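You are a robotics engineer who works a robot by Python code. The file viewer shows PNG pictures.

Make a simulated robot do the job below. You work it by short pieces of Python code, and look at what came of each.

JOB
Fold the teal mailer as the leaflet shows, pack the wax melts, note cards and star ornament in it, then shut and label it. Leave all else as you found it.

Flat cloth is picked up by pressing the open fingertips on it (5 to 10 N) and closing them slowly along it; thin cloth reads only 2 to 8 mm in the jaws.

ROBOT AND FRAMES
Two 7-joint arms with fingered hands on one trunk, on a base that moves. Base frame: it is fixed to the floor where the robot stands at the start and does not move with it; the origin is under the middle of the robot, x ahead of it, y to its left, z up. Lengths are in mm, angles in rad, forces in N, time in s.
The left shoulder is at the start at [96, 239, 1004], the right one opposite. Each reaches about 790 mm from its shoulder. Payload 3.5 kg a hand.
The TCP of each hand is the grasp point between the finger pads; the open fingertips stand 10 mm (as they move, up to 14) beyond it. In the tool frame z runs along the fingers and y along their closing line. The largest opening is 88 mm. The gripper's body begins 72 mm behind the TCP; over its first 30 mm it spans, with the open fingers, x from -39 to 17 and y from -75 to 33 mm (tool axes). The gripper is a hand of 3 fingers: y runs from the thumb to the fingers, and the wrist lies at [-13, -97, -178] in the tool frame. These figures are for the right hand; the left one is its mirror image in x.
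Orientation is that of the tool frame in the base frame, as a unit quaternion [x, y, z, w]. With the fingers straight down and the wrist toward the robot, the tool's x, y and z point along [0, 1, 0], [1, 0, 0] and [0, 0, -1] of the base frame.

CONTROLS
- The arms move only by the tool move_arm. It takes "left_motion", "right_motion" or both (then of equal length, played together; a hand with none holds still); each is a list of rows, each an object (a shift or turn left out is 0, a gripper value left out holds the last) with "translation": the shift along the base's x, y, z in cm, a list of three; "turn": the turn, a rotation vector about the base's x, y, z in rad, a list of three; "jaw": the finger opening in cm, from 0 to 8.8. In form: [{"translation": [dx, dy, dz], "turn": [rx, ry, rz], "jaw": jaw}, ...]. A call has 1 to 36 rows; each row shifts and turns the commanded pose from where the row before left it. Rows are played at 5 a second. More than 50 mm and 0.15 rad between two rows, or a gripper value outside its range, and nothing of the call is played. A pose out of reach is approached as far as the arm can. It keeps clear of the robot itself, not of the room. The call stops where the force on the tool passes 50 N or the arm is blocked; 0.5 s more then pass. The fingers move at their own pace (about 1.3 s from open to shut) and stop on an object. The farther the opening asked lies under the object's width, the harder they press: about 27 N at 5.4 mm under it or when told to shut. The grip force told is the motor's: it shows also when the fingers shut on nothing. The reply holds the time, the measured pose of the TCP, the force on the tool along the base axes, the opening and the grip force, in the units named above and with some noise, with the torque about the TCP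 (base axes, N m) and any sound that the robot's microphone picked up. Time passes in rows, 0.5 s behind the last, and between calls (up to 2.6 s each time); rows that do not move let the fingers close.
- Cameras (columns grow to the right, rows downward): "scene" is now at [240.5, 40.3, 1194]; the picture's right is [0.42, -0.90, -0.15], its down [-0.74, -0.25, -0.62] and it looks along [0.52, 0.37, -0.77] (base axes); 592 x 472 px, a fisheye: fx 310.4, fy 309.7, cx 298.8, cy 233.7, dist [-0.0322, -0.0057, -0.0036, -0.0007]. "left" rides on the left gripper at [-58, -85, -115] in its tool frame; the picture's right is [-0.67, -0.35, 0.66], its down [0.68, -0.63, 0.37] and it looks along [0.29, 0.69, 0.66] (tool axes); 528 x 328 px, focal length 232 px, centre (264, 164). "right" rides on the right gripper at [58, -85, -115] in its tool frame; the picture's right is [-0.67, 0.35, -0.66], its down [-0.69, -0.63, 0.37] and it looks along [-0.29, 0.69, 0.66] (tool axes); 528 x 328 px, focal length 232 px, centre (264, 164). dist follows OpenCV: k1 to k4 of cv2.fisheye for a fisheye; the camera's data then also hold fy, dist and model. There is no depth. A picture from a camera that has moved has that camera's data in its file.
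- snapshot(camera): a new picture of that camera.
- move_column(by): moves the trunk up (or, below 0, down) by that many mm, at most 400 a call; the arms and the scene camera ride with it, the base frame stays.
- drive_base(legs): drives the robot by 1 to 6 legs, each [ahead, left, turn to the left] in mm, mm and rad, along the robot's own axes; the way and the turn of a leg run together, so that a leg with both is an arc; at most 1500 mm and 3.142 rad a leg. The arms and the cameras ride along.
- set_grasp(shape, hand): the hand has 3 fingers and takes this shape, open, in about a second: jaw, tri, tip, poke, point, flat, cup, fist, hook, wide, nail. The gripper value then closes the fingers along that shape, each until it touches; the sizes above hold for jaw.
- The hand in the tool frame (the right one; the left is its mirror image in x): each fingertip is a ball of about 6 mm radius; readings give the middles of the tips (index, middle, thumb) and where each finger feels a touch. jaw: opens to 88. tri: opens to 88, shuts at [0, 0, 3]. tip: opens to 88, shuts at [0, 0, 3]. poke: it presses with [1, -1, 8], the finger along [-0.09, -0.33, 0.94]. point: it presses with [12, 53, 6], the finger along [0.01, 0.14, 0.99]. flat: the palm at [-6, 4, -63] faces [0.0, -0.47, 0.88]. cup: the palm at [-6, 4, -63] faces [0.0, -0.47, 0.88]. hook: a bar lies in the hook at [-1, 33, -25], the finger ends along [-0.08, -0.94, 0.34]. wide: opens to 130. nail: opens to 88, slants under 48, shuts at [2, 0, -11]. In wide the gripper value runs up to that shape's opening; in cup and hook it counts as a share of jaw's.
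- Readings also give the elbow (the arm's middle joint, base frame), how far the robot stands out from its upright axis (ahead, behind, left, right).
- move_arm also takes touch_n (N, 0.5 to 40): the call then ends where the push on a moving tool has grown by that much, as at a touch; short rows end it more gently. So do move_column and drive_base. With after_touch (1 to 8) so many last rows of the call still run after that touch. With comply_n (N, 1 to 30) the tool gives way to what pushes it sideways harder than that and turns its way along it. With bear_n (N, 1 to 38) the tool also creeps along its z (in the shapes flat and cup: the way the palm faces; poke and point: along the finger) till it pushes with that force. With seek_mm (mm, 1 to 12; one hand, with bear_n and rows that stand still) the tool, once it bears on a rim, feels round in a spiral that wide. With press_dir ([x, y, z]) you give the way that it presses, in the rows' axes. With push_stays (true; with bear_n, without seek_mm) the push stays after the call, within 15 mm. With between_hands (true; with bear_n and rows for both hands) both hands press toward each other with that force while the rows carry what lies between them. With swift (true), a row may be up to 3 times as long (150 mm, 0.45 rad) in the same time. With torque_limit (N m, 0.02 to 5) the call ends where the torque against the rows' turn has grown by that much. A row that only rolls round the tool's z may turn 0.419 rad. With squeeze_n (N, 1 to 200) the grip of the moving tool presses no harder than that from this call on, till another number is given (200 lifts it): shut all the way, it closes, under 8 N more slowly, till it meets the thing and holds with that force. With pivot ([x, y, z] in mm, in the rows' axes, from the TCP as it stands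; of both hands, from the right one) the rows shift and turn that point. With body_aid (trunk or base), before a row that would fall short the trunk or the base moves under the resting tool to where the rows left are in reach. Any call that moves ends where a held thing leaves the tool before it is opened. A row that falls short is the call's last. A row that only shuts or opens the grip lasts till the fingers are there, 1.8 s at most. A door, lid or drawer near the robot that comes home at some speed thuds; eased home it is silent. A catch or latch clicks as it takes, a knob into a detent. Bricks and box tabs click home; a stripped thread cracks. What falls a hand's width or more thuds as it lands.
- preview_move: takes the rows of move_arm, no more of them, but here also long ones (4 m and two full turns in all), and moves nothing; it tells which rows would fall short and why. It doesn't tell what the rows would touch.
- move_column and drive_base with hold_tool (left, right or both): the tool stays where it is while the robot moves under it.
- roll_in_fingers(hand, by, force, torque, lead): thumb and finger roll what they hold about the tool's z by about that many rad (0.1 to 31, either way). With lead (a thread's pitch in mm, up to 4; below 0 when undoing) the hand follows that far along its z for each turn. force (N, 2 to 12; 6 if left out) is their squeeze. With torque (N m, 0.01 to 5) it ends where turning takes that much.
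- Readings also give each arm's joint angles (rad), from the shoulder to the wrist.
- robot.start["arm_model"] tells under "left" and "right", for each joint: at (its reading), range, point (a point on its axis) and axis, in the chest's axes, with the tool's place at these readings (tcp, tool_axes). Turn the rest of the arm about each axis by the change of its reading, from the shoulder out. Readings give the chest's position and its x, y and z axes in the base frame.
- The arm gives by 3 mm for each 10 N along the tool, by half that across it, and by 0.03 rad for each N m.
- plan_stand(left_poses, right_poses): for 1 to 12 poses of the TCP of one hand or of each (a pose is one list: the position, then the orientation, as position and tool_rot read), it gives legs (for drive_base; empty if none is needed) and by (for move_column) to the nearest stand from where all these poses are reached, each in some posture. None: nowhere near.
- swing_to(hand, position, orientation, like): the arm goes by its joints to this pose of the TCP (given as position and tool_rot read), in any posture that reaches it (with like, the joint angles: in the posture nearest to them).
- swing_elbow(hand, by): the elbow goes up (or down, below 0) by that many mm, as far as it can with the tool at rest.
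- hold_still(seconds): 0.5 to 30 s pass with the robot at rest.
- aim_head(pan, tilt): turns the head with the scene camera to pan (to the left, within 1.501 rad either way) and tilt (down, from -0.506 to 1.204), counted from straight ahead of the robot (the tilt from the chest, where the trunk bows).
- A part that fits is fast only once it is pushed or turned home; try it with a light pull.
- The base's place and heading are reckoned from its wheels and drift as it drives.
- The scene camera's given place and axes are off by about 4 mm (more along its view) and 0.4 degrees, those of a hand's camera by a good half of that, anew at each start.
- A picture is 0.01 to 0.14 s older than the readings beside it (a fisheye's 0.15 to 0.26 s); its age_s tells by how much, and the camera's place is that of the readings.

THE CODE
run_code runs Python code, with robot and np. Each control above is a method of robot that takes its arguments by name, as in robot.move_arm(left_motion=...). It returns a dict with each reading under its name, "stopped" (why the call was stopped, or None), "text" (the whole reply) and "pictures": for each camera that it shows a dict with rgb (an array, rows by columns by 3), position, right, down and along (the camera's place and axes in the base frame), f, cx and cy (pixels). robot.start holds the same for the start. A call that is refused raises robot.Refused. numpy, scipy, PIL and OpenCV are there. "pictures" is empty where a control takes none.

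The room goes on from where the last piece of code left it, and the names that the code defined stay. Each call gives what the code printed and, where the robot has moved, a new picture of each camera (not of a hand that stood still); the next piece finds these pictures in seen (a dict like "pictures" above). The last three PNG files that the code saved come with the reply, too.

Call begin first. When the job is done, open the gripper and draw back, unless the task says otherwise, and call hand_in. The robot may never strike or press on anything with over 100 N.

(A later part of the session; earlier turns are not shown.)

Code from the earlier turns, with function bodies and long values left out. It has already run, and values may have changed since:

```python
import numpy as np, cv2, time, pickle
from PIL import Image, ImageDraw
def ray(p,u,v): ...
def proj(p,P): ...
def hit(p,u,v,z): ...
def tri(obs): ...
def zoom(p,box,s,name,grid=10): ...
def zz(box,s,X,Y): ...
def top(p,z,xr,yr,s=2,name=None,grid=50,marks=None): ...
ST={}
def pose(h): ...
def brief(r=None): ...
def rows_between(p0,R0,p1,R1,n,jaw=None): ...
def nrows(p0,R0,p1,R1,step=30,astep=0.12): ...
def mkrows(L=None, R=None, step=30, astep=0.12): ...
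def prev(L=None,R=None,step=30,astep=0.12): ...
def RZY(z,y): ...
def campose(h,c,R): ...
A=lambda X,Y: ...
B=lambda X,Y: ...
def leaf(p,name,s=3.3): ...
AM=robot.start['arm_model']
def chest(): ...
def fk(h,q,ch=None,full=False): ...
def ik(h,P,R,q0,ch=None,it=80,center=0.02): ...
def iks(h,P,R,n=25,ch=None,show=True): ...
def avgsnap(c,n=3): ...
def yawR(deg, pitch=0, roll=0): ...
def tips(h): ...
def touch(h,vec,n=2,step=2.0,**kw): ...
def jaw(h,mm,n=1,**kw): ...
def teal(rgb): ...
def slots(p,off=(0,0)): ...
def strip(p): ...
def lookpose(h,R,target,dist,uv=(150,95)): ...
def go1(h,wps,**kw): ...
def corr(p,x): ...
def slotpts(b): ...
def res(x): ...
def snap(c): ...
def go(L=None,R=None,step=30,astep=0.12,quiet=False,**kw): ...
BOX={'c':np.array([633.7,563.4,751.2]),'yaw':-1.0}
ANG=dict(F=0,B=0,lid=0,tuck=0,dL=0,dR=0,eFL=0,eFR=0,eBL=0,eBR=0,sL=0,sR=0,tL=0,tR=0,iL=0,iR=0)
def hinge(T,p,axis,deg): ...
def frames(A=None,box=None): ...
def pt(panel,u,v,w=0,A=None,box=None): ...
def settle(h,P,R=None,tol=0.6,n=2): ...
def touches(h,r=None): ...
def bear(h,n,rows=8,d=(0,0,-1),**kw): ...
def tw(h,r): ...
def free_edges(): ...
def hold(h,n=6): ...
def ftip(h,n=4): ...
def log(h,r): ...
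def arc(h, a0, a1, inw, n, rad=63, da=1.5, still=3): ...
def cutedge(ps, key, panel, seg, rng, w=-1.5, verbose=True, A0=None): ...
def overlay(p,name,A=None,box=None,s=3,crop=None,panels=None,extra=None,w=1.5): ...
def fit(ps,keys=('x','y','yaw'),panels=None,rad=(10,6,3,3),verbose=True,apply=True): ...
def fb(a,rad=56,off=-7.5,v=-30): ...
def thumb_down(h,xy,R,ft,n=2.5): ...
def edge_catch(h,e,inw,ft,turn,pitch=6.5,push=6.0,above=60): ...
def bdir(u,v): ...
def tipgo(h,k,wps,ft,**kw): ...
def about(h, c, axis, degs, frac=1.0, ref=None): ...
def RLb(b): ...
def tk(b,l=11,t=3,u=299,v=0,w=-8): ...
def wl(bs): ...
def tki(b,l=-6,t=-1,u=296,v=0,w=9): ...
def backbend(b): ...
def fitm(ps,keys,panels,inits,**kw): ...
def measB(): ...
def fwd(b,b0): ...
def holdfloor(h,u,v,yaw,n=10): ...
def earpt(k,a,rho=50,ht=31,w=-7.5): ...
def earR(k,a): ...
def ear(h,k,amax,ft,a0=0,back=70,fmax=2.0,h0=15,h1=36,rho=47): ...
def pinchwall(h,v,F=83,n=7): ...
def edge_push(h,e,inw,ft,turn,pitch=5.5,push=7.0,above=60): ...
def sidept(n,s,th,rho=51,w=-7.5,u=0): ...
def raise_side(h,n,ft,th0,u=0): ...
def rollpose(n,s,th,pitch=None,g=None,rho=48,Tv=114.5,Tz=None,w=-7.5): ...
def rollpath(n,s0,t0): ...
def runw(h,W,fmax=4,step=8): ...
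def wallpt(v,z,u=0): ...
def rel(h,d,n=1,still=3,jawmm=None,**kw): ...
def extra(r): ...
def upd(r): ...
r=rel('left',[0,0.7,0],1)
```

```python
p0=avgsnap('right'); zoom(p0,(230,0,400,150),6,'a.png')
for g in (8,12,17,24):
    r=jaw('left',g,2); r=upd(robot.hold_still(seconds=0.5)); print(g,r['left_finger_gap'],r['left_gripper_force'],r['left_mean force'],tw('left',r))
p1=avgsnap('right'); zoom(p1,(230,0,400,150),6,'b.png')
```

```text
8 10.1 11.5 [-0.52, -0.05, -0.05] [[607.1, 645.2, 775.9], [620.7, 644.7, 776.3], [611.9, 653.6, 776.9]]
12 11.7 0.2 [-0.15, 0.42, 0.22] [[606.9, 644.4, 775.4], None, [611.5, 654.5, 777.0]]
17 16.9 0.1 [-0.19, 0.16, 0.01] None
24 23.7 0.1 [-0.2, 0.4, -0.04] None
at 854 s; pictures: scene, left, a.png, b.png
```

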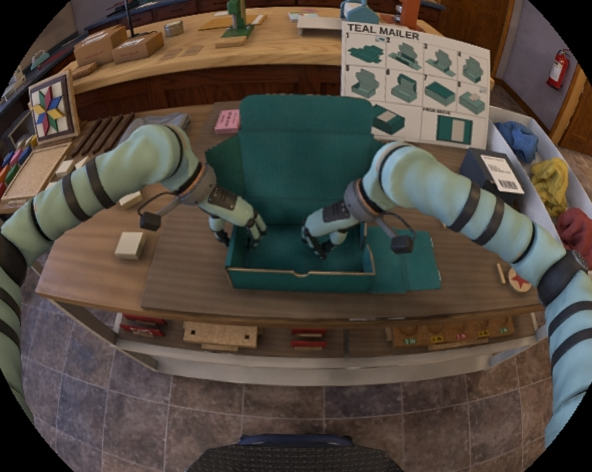

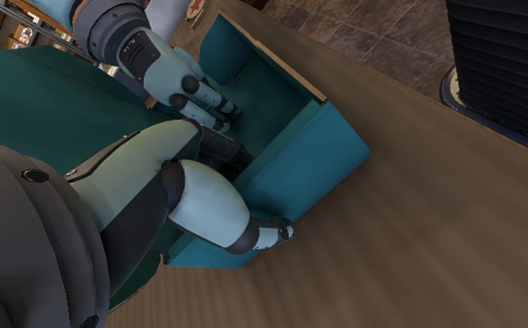

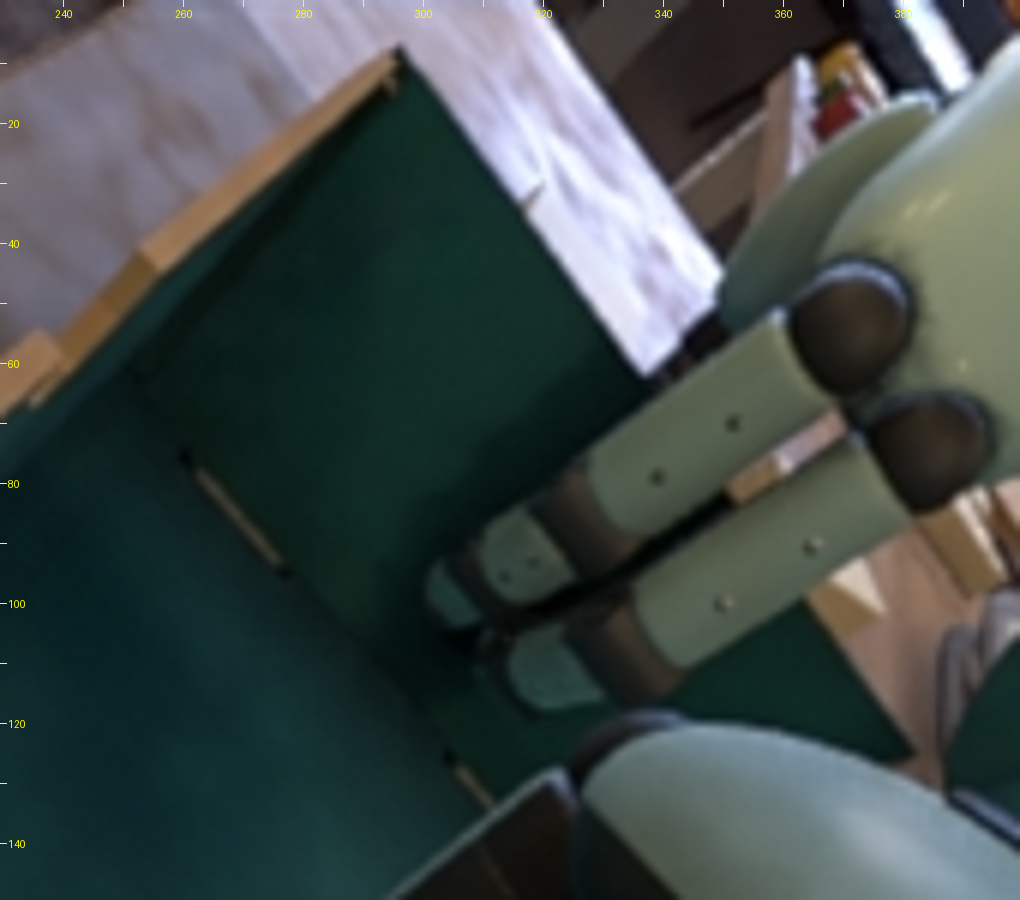

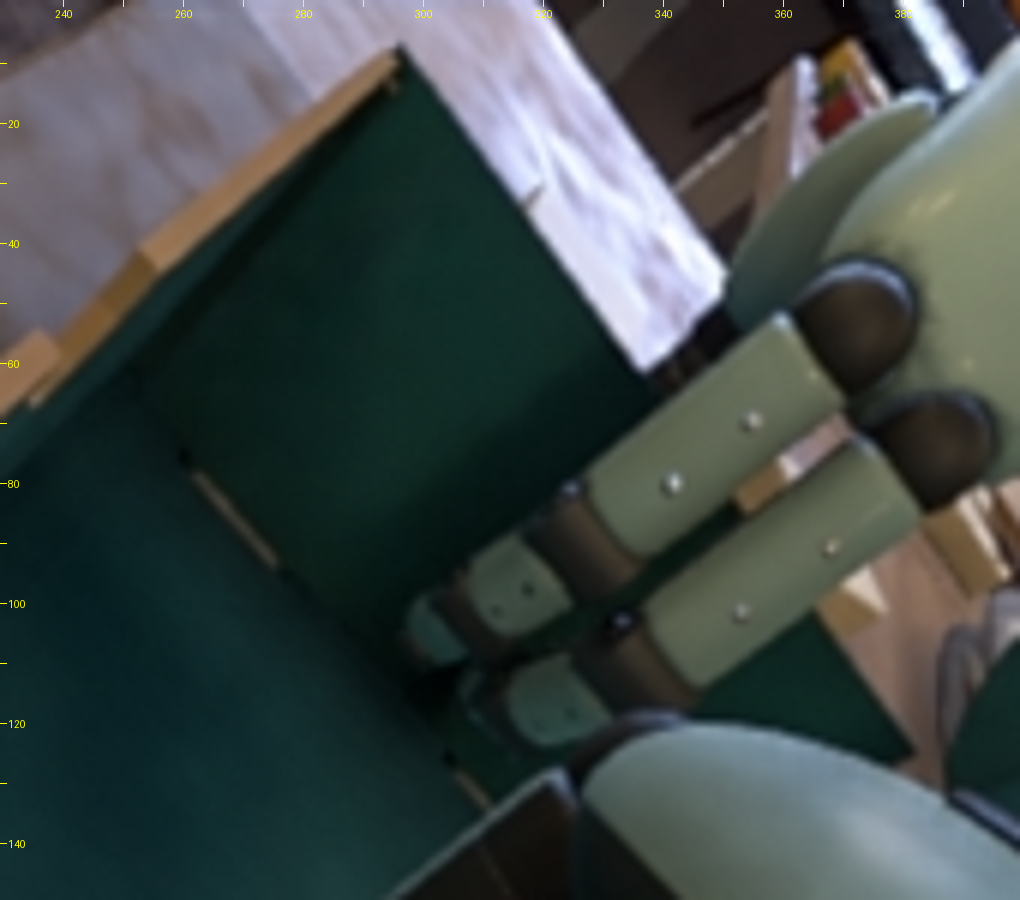

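```python
pl,Rl=pose('left'); pr,Rr=pose('right')
print(pl,pr, ST['left_joints'] if 'left_joints' in ST else [k for k in ST])
go(L=[(pl+[0,0,75],Rl)],R=[(pr+[0,0,95],Rr)],quiet=True)
Rr2=yawR(BOX['yaw']+90+22,5.5); Rl2=yawR(BOX['yaw']-88)
hp=pt('floor',0,5)
go(L=[(np.array([hp[0],hp[1]+50,870]),Rl2,0)],R=[(np.array([600,320,870.]),Rr2,37)])
ps=[avgsnap('scene'),avgsnap('right')]
fit(ps,('x','y','yaw'),panels=['iR','sR'])
overlay(ps[0],'a.png',crop=(190,80,480,310),s=4); overlay(ps[1],'b.png',s=2)
```

```text
[611.8 648.3 779. ] [607.5 512.9 759.9] ['stopped', 'text', 't', 'left_position', 'left_tool_rot', 'left_wrist_force', 'left_moment', 'left_finger_gap', 'left_gripper_force', 'left_shape', 'left_fingertips', 'left_joint angles', 'left_elbow', 'right_position', 'right_tool_rot', 'right_wrist_force', 'right_moment', 'right_finger_gap', 'right_gripper_force', 'right_shape', 'right_fingertips', 'right_joint angles', 'right_elbow', 'trunk travel left (down, up)', 'robot x, y, heading', 'stands out', 'chest position', 'chest axes', 'head pan, tilt', "left joints allow a turn about the tool's z of", "right joints allow a turn about the tool's z of", 'right hand out of reach, approached as far as the arm can', 'stopped in row 24 (right hand)', 'left_mean force', 'right_mean force', 'right_touch', 'left hand out of reach, approached as far as the arm can', 'left_touch', 'stopped in row 10 (left hand)', 'left_still pressing with', 'stopped in row 10 (right hand)', 'stopped in row 4 (right hand)', 'stopped in row 8 (left hand)', 'stopped in row 6 (left hand)', 'stopped in row 4 (left hand)', 'stopped in row 7 (left hand)', 'right_still pressing with', 'stopped in row 9 (right hand)', 'stopped in row 5 (right hand)']
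t=857.8 stop=None
 L p=[609.1 598.9 869.6] z=[ 0.  0. -1.] y=[-0. -1. -0.] F=[ 0.5  0.6 -0.2] gap=0.1 gf=27.1
 R p=[598.2 321.3 868.4] z=[-0.03  0.09 -1.  ] y=[-0.33  0.94  0.1 ] F=[-0.1  0.7 -0.3] gap=35.8 gf=0.2
  | left joints allow a turn about the tool's z of: [0.873, -2.967]
  | right joints allow a turn about the tool's z of: [2.793, 0.0]
fit {'x': 608.1, 'y': 540.6, 'yaw': -1.9} n [56, 41] med 0.26
at 858 s; pictures: scene, right, left, a.png, b.png
```

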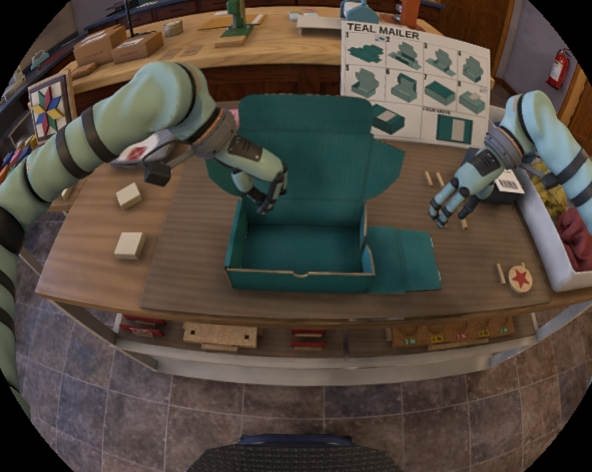

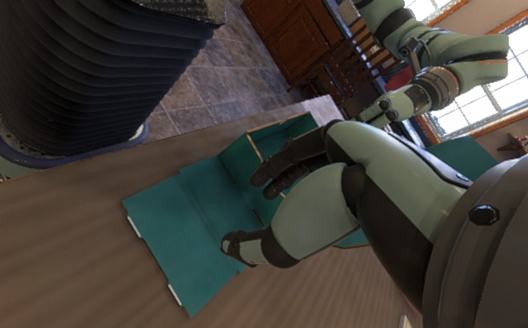

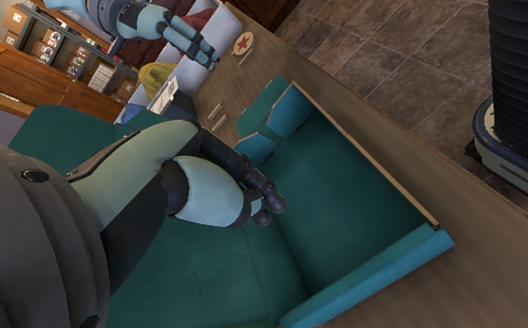

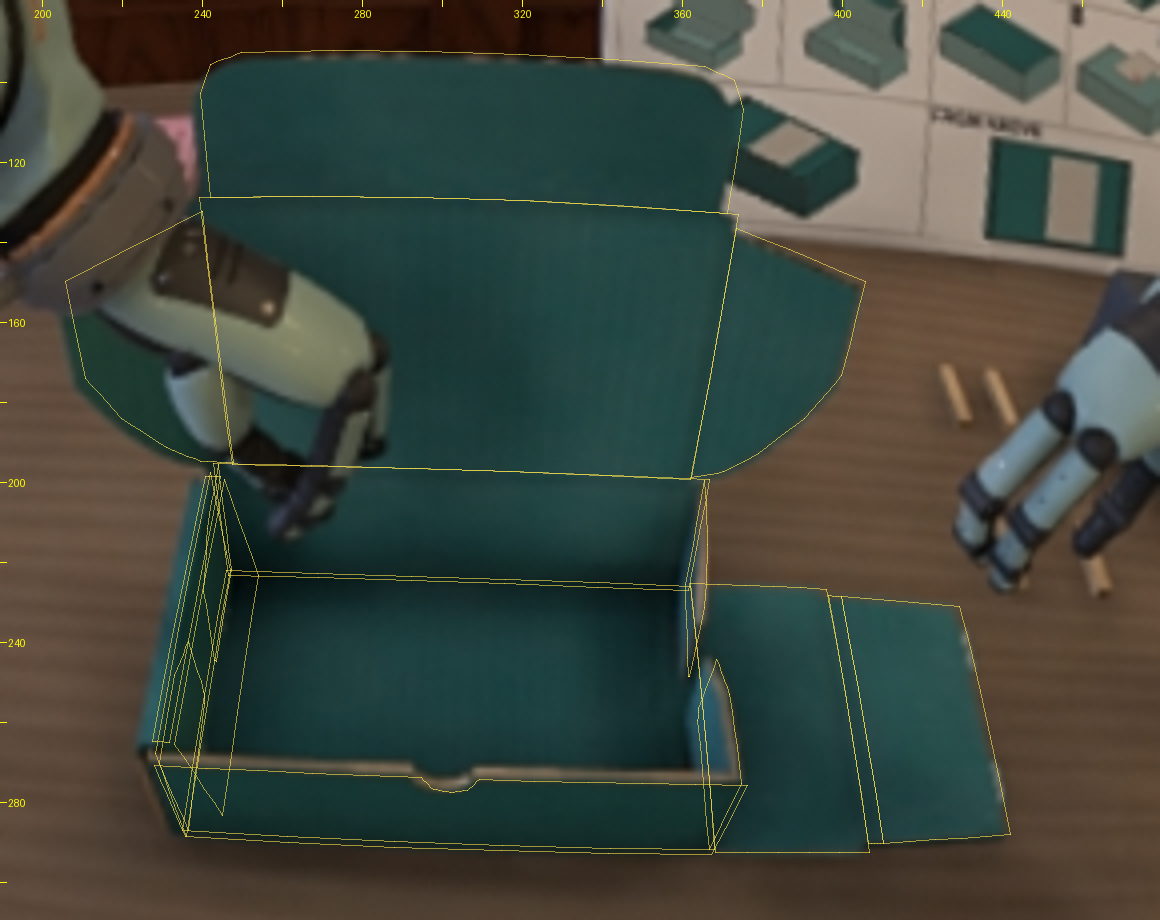

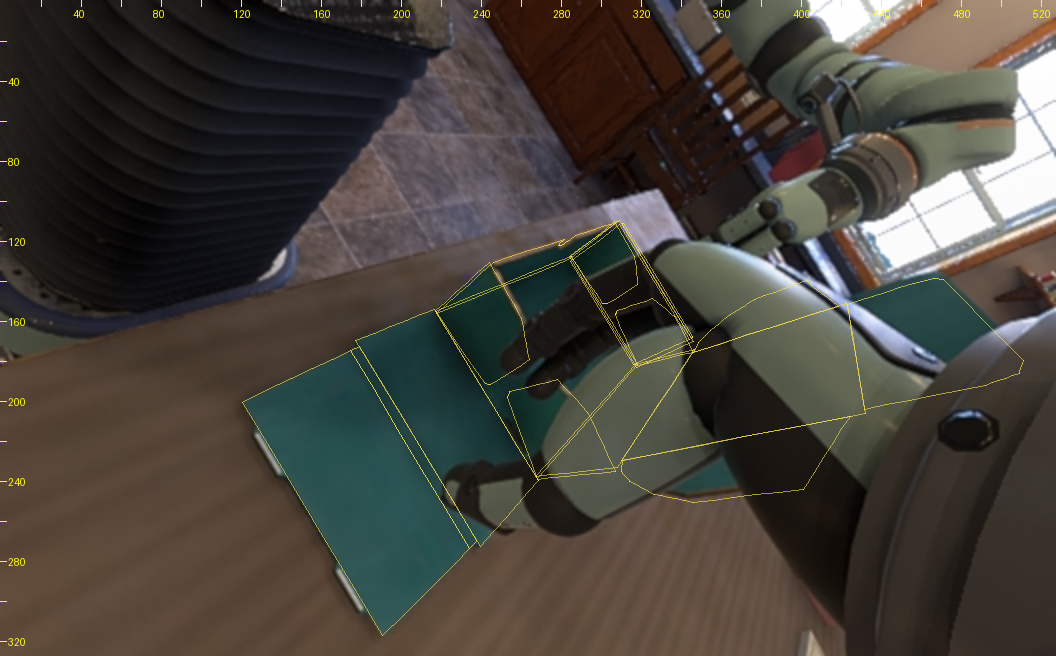

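```python
print(ST['right_joint angles'],ST['right_elbow'],ST['left_joint angles'],ST['left_elbow'])
print(np.array(AM['right']['range']).round(2).tolist())
hp=pt('floor',0,5); Rl2=yawR(BOX['yaw']-88)
go1('left',[([hp[0],hp[1],860],Rl2),([hp[0],hp[1],775],Rl2)],quiet=True)
hold('left',20)
r=upd(robot.set_grasp(shape='nail',hand='right')); jaw('right',37,3); ft=ftip('right',3); print(ft)
e=pt('iR',-4,-238); inw=bdir(0,1); R=yawR(BOX['yaw']+90+22,5.5); xy=e[:2]-9.5*inw[:2]; P=np.array([xy[0],xy[1],760])-R.apply(ft[2]); print(e,P)
prev(R=[(P+[0,0,60],R),(P,R)]);
print(ik('right',P,R,ST['right_joint angles']))
```

```text
[1.283, 1.248, -0.668, 1.607, 2.784, -1.894, -0.616] [396.1, 80.9, 981.2] [1.623, 0.963, -0.997, 1.749, 2.231, -1.381, -0.091] [466.3, 936.4, 1002.7]
[[-1.15, 2.97], [-0.4, 2.57], [-2.57, 2.57], [0.03, 2.51], [-2.86, 2.86], [-2.86, 2.86], [-3.0, 3.0]]
hold [606.7 543.6 757.4] [0.28, -4.37, 16.74] [[603.0, 547.8, 754.1], None, None] [-4.5, -6.6, 0.6]
[[  0.7  25.5 -10. ]
 [ -7.3  -2.8 -38.6]
 [  0.9 -25.6 -10.8]]
[596.02 302.85 750.5 ] [587.45 318.57 751.7 ]
every row is in reach
right fingertips at the last pose, as now bent (base frame): [[578.0, 341.0, 765.0], [597.0, 315.0, 791.0], [596.0, 294.0, 761.0]]
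(array([ 1.02,  1.12, -0.62,  1.58,  2.54, -1.78, -0.81]), np.float64(4.0990372275064023e-13), 4.219503155062601e-16, np.float64(0.3243901900626973), array([381.69,  87.41, 909.12]))
at 869 s; pictures: scene, left
```

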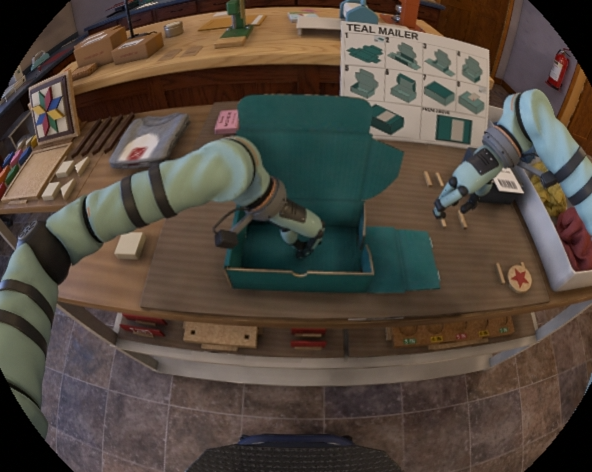

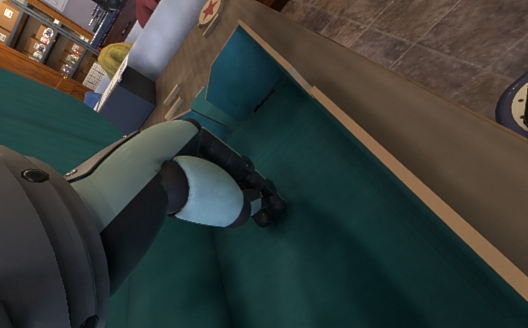

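```python
h='right'
edge_push(h,e,inw,ft,22)
for a0,a1,n in ((-1,22,7),(22,42,6),(42,62,5)):
    r=arc(h,a0,a1,inw,n,rad=63,da=3,still=2); log(h,r)
p=avgsnap('right'); overlay(p,'b.png',s=2)
```

```text
[586.  316.9 745.8] F [-0.13, -0.05, 1.94] tw [[575.0, 335.2, 752.4], None, [597.0, 291.9, 748.4]] tl [[3.9, 21.5, -4.7], None, [-1.6, -26.9, -5.0]] tip [1.8, -24.5, -12.0] oF [1.46, -6.01, 18.74]
[587.8 328.8 746.1] F [0.56, -8.56, 3.26] tw [None, None, [596.0, 306.5, 748.8]] tl [None, None, [0.1, -23.4, -4.7]] tip [3.7, -25.4, -12.2] oF [-0.75, -0.08, 19.19]
[587.7 333.1 769.8] F [-0.13, -5.76, 1.47] tw [None, None, [595.6, 314.9, 777.5]] tl [None, None, [-1.1, -19.1, -9.4]] tip [1.4, -22.8, -11.9] oF [-0.61, 0.83, 19.47]
[586.8 346.2 788.6] F [-0.89, -5.5, 1.93] tw [None, None, [595.3, 324.6, 792.5]] tl [None, None, [-0.5, -22.8, -5.9]] tip [1.0, -24.8, -11.7] oF [-0.27, 0.75, 18.94]
[588.6 363.5 801.6] F [-0.12, -3.14, 2.32] tw [None, None, [597.3, 343.3, 806.7]] tl [None, None, [-1.2, -21.4, -7.0]] tip [1.9, -25.7, -12.0] oF [-0.21, 0.11, 18.94]
at 894 s; pictures: scene, right, b.png
```

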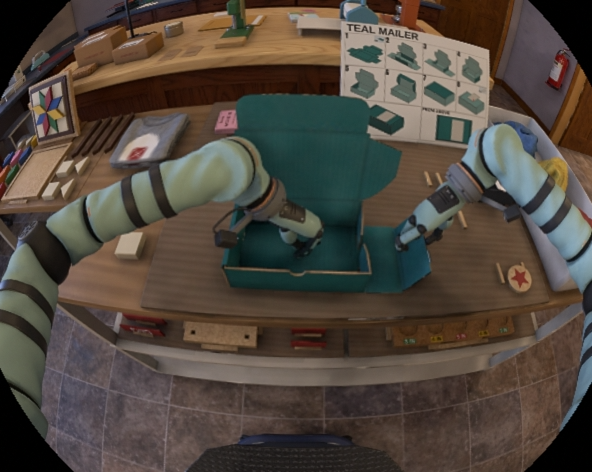

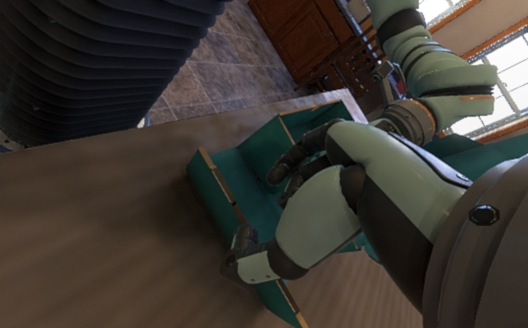

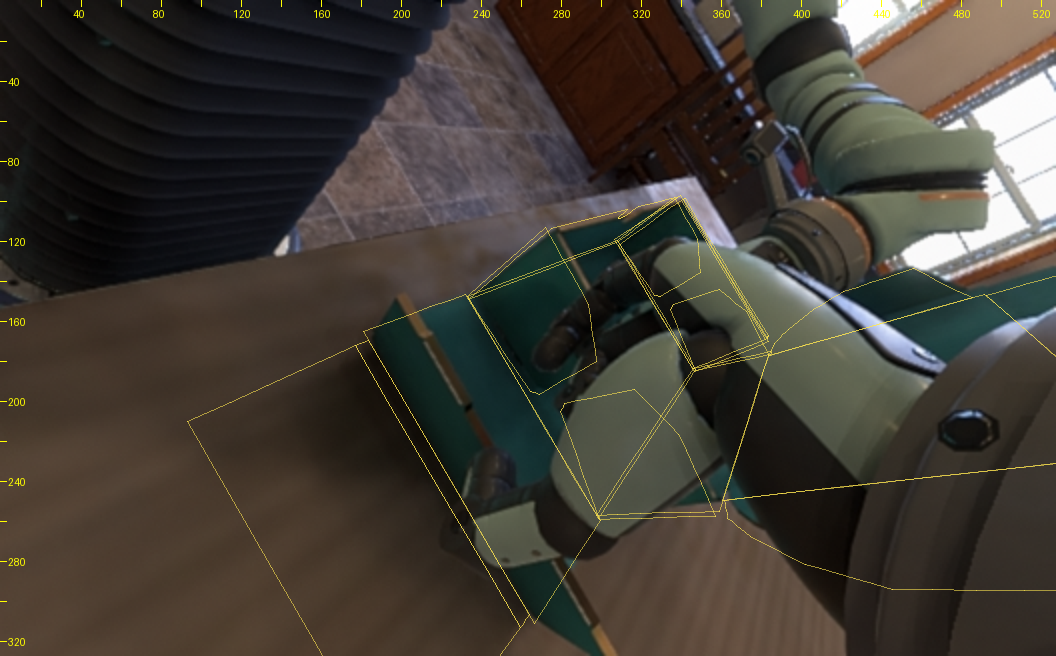

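```python
p,R=pose(h)
go1(h,[(p-inw*8+[0,0,10],R),(p-inw*50+[0,0,45],R)],step=8,quiet=True); upd(robot.hold_still(seconds=1))
ps=[avgsnap('scene'),avgsnap('right')]
ANG['tR']=16; ANG['iR']=16
fit(ps,('x','y','yaw'),panels=['sR','tuck','dR'],apply=False)
fit(ps,('tR','iR'),panels=['iR'])
fit(ps,('x','y','yaw','tR','iR'),panels=['iR','sR'])
overlay(ps[0],'a.png',crop=(190,80,480,310),s=4); overlay(ps[1],'b.png',s=2)
```

```text
fit {'x': 604.6, 'y': 543.5, 'yaw': -0.7} n [82, 28] med 0.46
fit {'tR': -57.8, 'iR': 84.8} n [37, 29] med 0.57
fit {'x': 608.3, 'y': 532.8, 'yaw': -2.2, 'tR': -177.5, 'iR': 199.3} n [64, 36] med 0.26
at 897 s; pictures: scene, right, a.png, b.png
```

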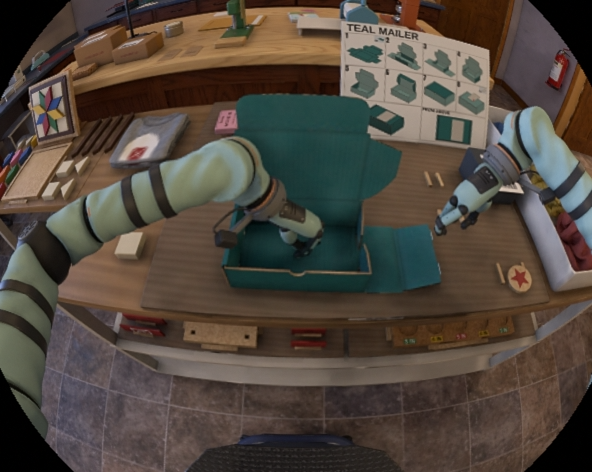

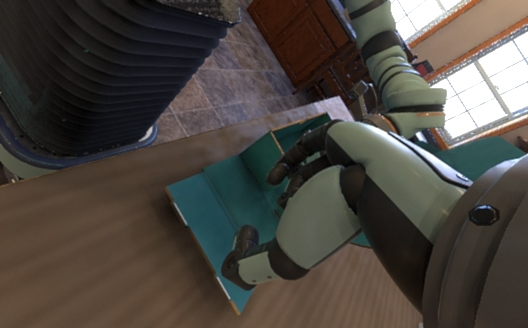

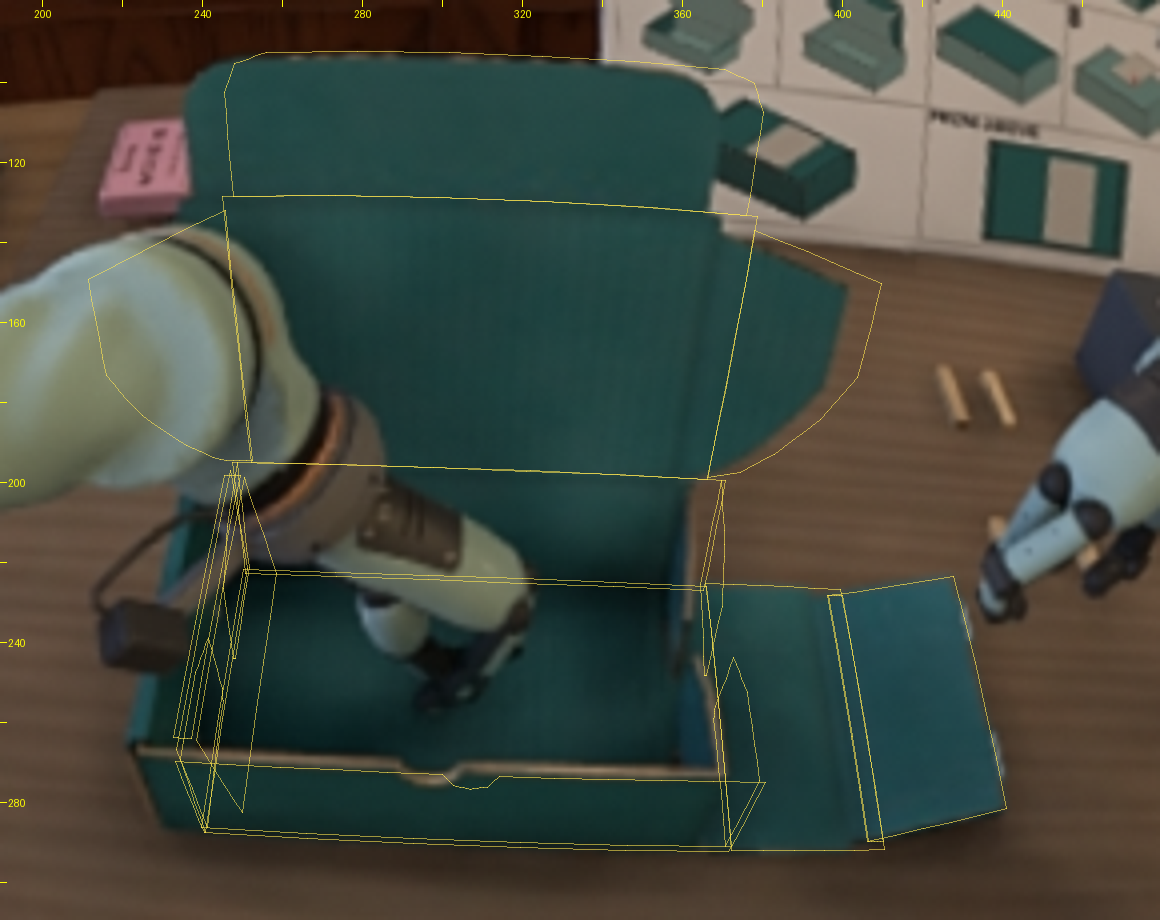

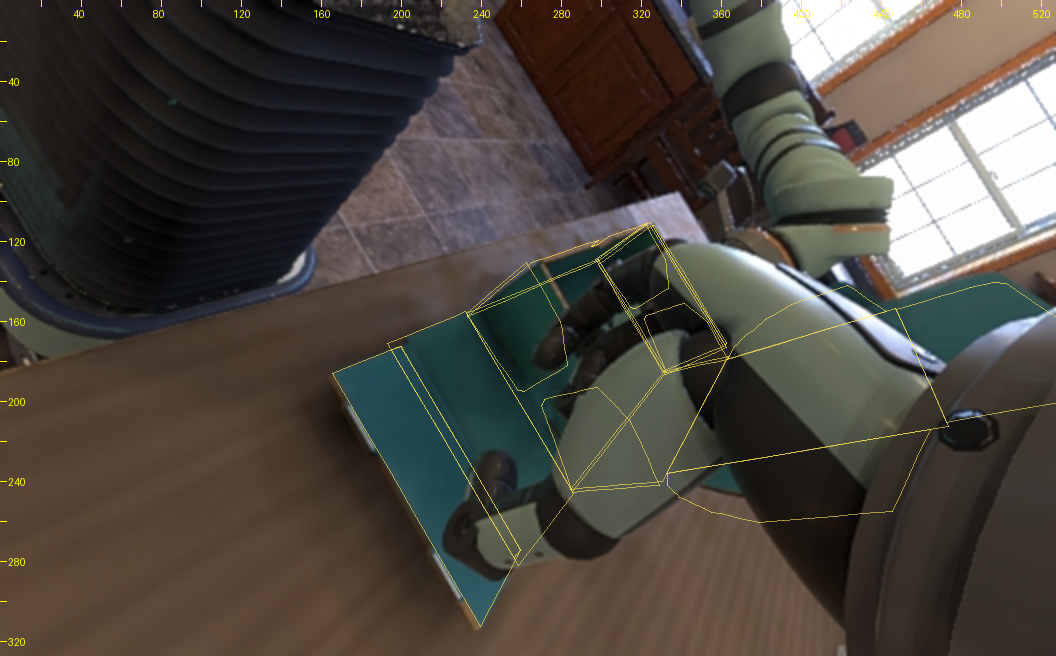

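```python
for th in (18,21,24):
    BOX['c'][:2]=[608.3,545.5]; BOX['yaw']=-2.1; ANG['tR']=th/2; ANG['iR']=th/2; print(th,end=' ')
    fit(ps,('x','y','yaw'),panels=['iR','sR'])
ANG['tR']=ANG['iR']=11; BOX['c'][:2]=[608.3,545.5]; BOX['yaw']=-2.1
fit(ps,('x','y','yaw'),panels=['iR','sR'])
ANG['tL']=90; ANG['iL']=90; ANG['F']=89
overlay(ps[0],'a.png',crop=(190,80,480,310),s=4); overlay(ps[1],'b.png',s=2)
```

```text
18 fit {'x': 609.0, 'y': 548.2, 'yaw': -2.2} n [56, 36] med 0.28
21 fit {'x': 609.2, 'y': 545.8, 'yaw': -2.3} n [56, 37] med 0.25
24 fit {'x': 609.6, 'y': 542.4, 'yaw': -2.5} n [56, 38] med 0.49
fit {'x': 609.4, 'y': 544.6, 'yaw': -2.4} n [55, 37] med 0.26
at 897 s; pictures: a.png, b.png
```

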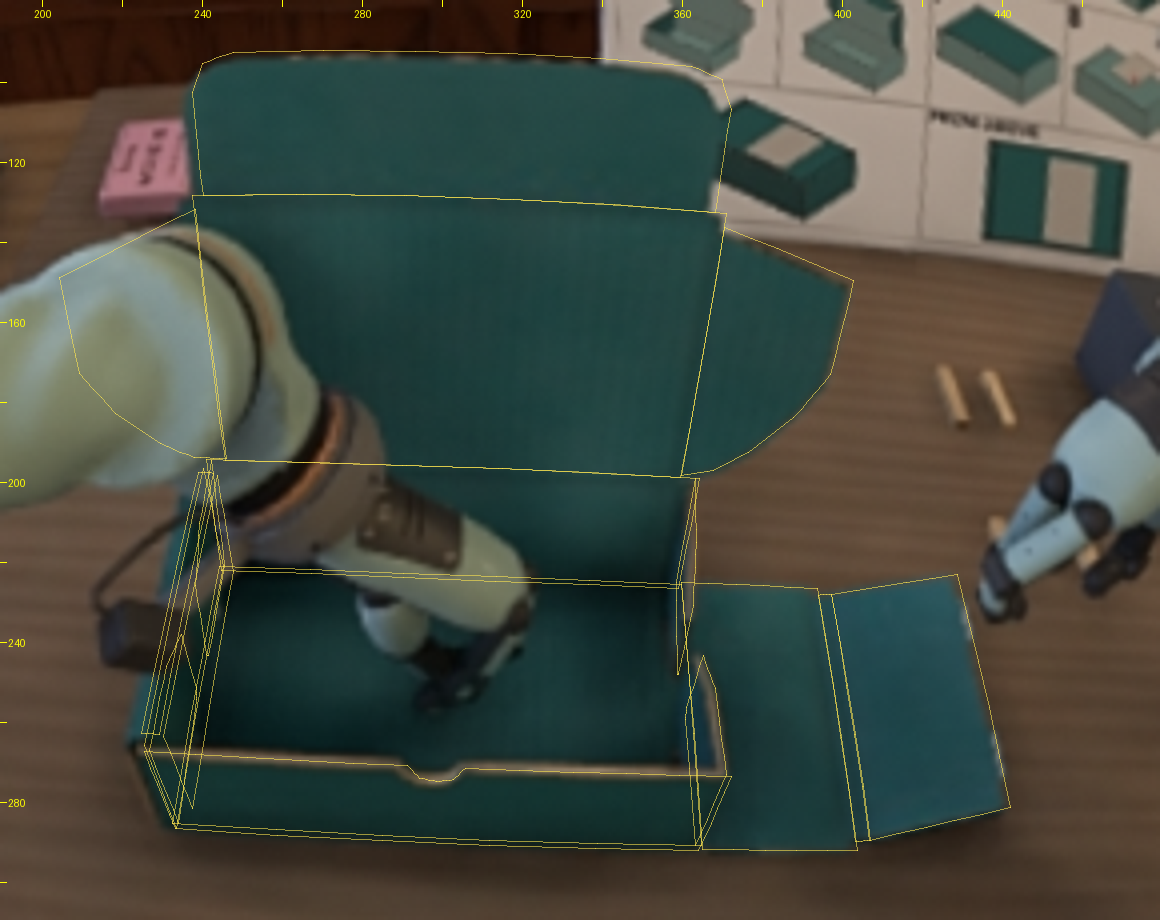

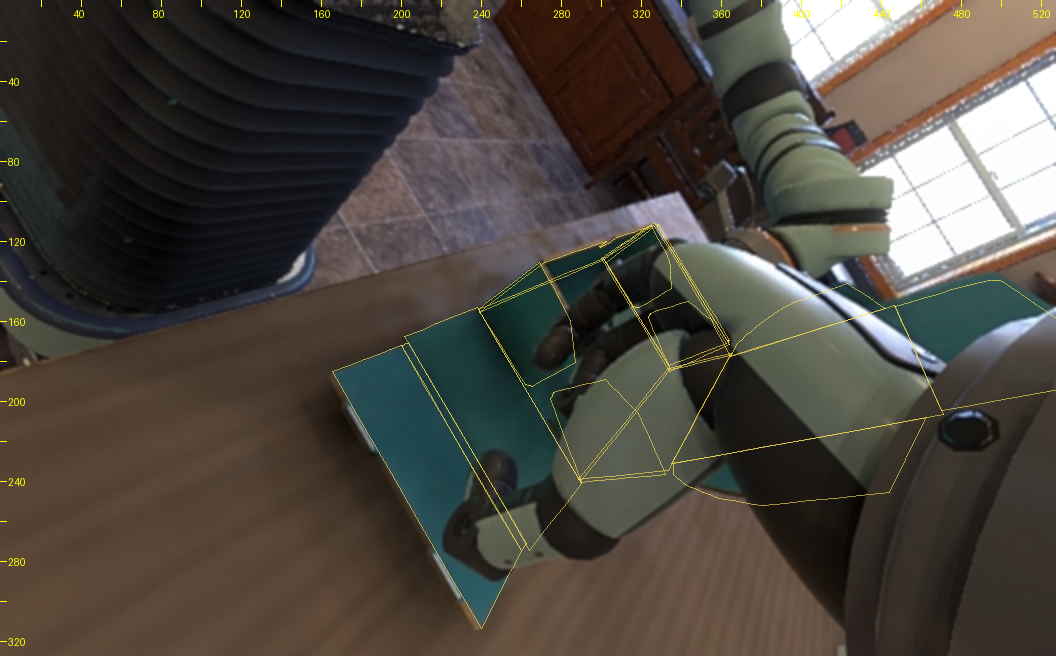

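```python
BOX['c'][:2]=[609.1,546.3]; BOX['yaw']=-2.25; th0=20; n='R'
R=yawR(BOX['yaw']+90,13); inw=bdir(0,1)
s=sidept(n,0,th0); s[2]=760
tipgo(h,2,[(s-inw*26+[0,0,60],R),(s-inw*26,R)],ft,quiet=True); settle(h,s-inw*26-R.apply(ft[2]),R,n=1)
r=tipgo(h,2,[(s,R)],ft,step=4,quiet=True); r=upd(robot.hold_still(seconds=0.5)); log(h,r)
R=yawR(BOX['yaw']+90,8)
ok=np.linalg.norm(r[h+'_mean force'])<2.5
for ss in ((4,10,18,26),(34,42,50,58),(66,74,82,88)):
    if not ok: break
    r=tipgo(h,2,[(sidept(n,a,th0+min(a,6)),R) for a in ss],ft,step=8,quiet=True); r=upd(robot.hold_still(seconds=0.5)); print(ss[-1],end=' '); log(h,r)
    ok=np.linalg.norm(r[h+'_mean force'])<3
ANG['sR']=88
p=avgsnap('scene'); overlay(p,'a.png',crop=(190,80,480,310),s=4)
```

```text
[601.7 344.4 755.5] F [0.76, -0.17, 0.18] tw None tl None tip [0.9, -25.4, -12.3] oF [-0.65, -0.62, 19.2]
26 [603.5 366.5 811.5] F [0.37, -0.66, -1.03] tw [None, None, [600.9, 344.7, 822.1]] tl [None, None, [1.8, -20.2, -13.6]] tip [0.4, -25.0, -12.8] oF [-0.4, -0.3, 19.39]
58 [604.2 418.  856.2] F [0.16, -0.68, -0.4] tw [None, None, [601.4, 396.9, 863.7]] tl [None, None, [2.0, -19.9, -10.4]] tip [1.2, -25.1, -11.9] oF [-0.62, -0.44, 19.26]
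88 [606.7 480.7 864.2] F [-0.33, -0.42, 0.8] tw [None, None, [607.2, 459.2, 866.2]] tl [None, None, [-1.4, -21.0, -5.0]] tip [1.4, -25.7, -11.9] oF [-0.37, -0.78, 19.15]
at 912 s; pictures: scene, right, a.png
```

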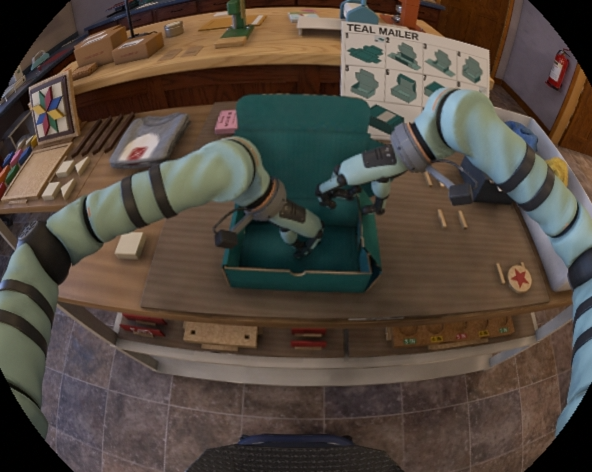

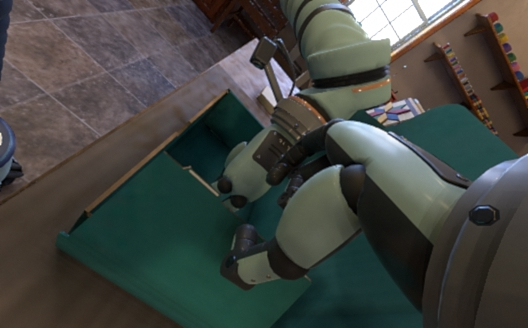

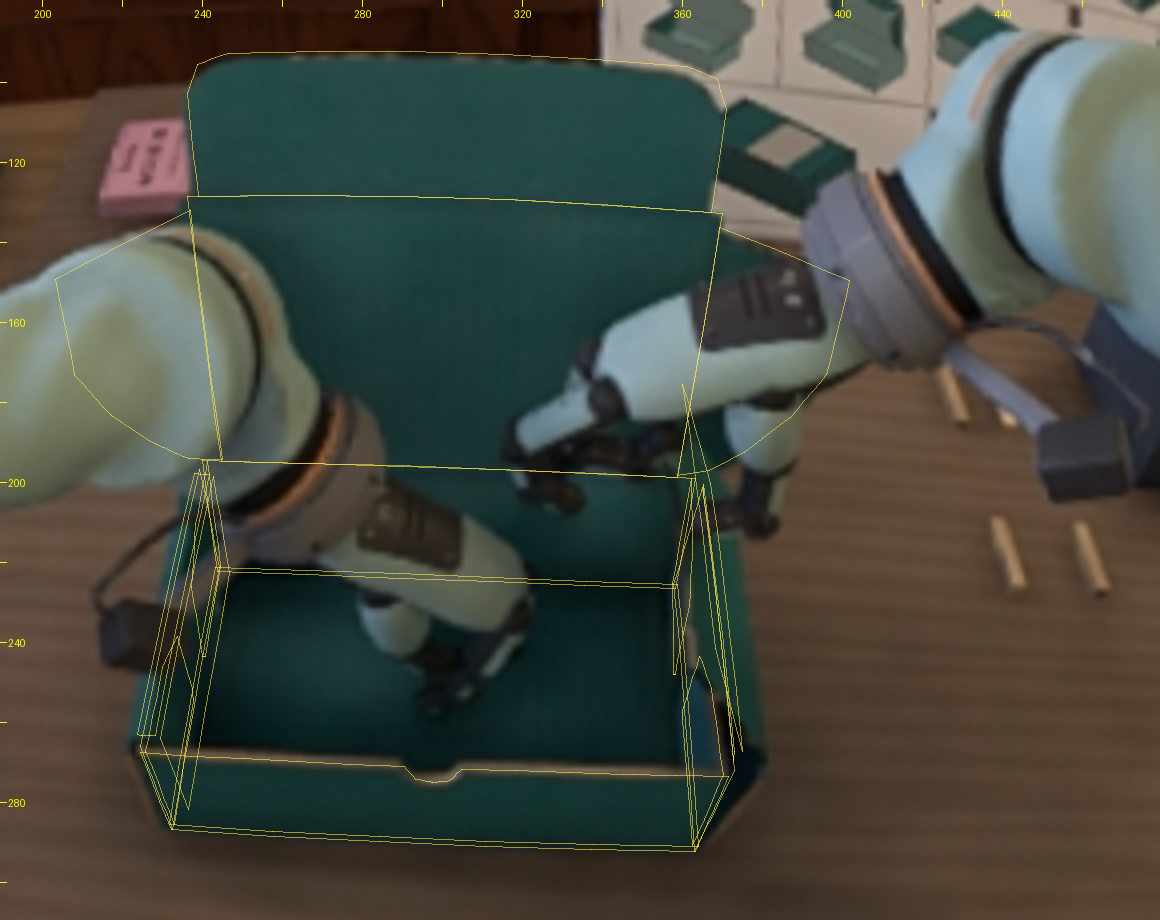

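```python
for s_,t_ in ((90,34),(90,46),(90,58)):
    r=tipgo(h,2,[(sidept(n,s_,t_),R)],ft,step=6,quiet=True); r=upd(robot.hold_still(seconds=0.5)); print(t_,end=' '); log(h,r)
    if np.linalg.norm(r[h+'_mean force'])>3.5: break
p=avgsnap('scene'); overlay(p,'c.png',crop=(190,80,480,310),s=4,A={'sR':90,'tR':29,'iR':29})
tipgo(h,2,[(sidept(n,s_,t_),R) for s_,t_ in ((88,45),(80,35),(70,30),(60,25),(50,22),(42,20))],ft,step=10,quiet=True)
p_,R_=pose(h); go1(h,[(p_-inw*25+[0,0,30],R),(p_-inw*25+[0,0,70],R)],quiet=True); upd(robot.hold_still(seconds=1))
ps=[avgsnap('scene'),avgsnap('right')]
ANG.update(sR=55,tR=12,iR=12)
fit(ps,('sR','iR'),panels=['iR','sR'])
overlay(ps[0],'a.png',crop=(190,80,480,310),s=4); overlay(ps[1],'b.png',s=2)
```

```text
34 [610.2 491.8 860.7] F [0.46, -0.39, 0.47] tw [None, None, [610.1, 470.0, 862.4]] tl [None, None, [-0.8, -21.4, -4.6]] tip [1.8, -24.5, -11.9] oF [-0.46, -0.69, 19.12]
46 [607.4 501.9 857.9] F [0.09, -0.94, 0.41] tw [None, None, [608.2, 480.5, 859.7]] tl [None, None, [-1.5, -20.9, -4.8]] tip [2.5, -24.9, -11.3] oF [-0.39, -1.03, 18.84]
58 [607.8 510.8 846. ] F [-0.02, -1.34, 1.04] tw [None, None, [608.3, 489.1, 846.8]] tl [None, None, [-1.4, -21.3, -3.8]] tip [2.5, -25.4, -10.9] oF [-0.18, -1.14, 19.2]
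fit {'sR': 52.8, 'iR': 12.2} n [55, 58] med 0.5
at 922 s; pictures: scene, right, c.png, a.png, b.png
```

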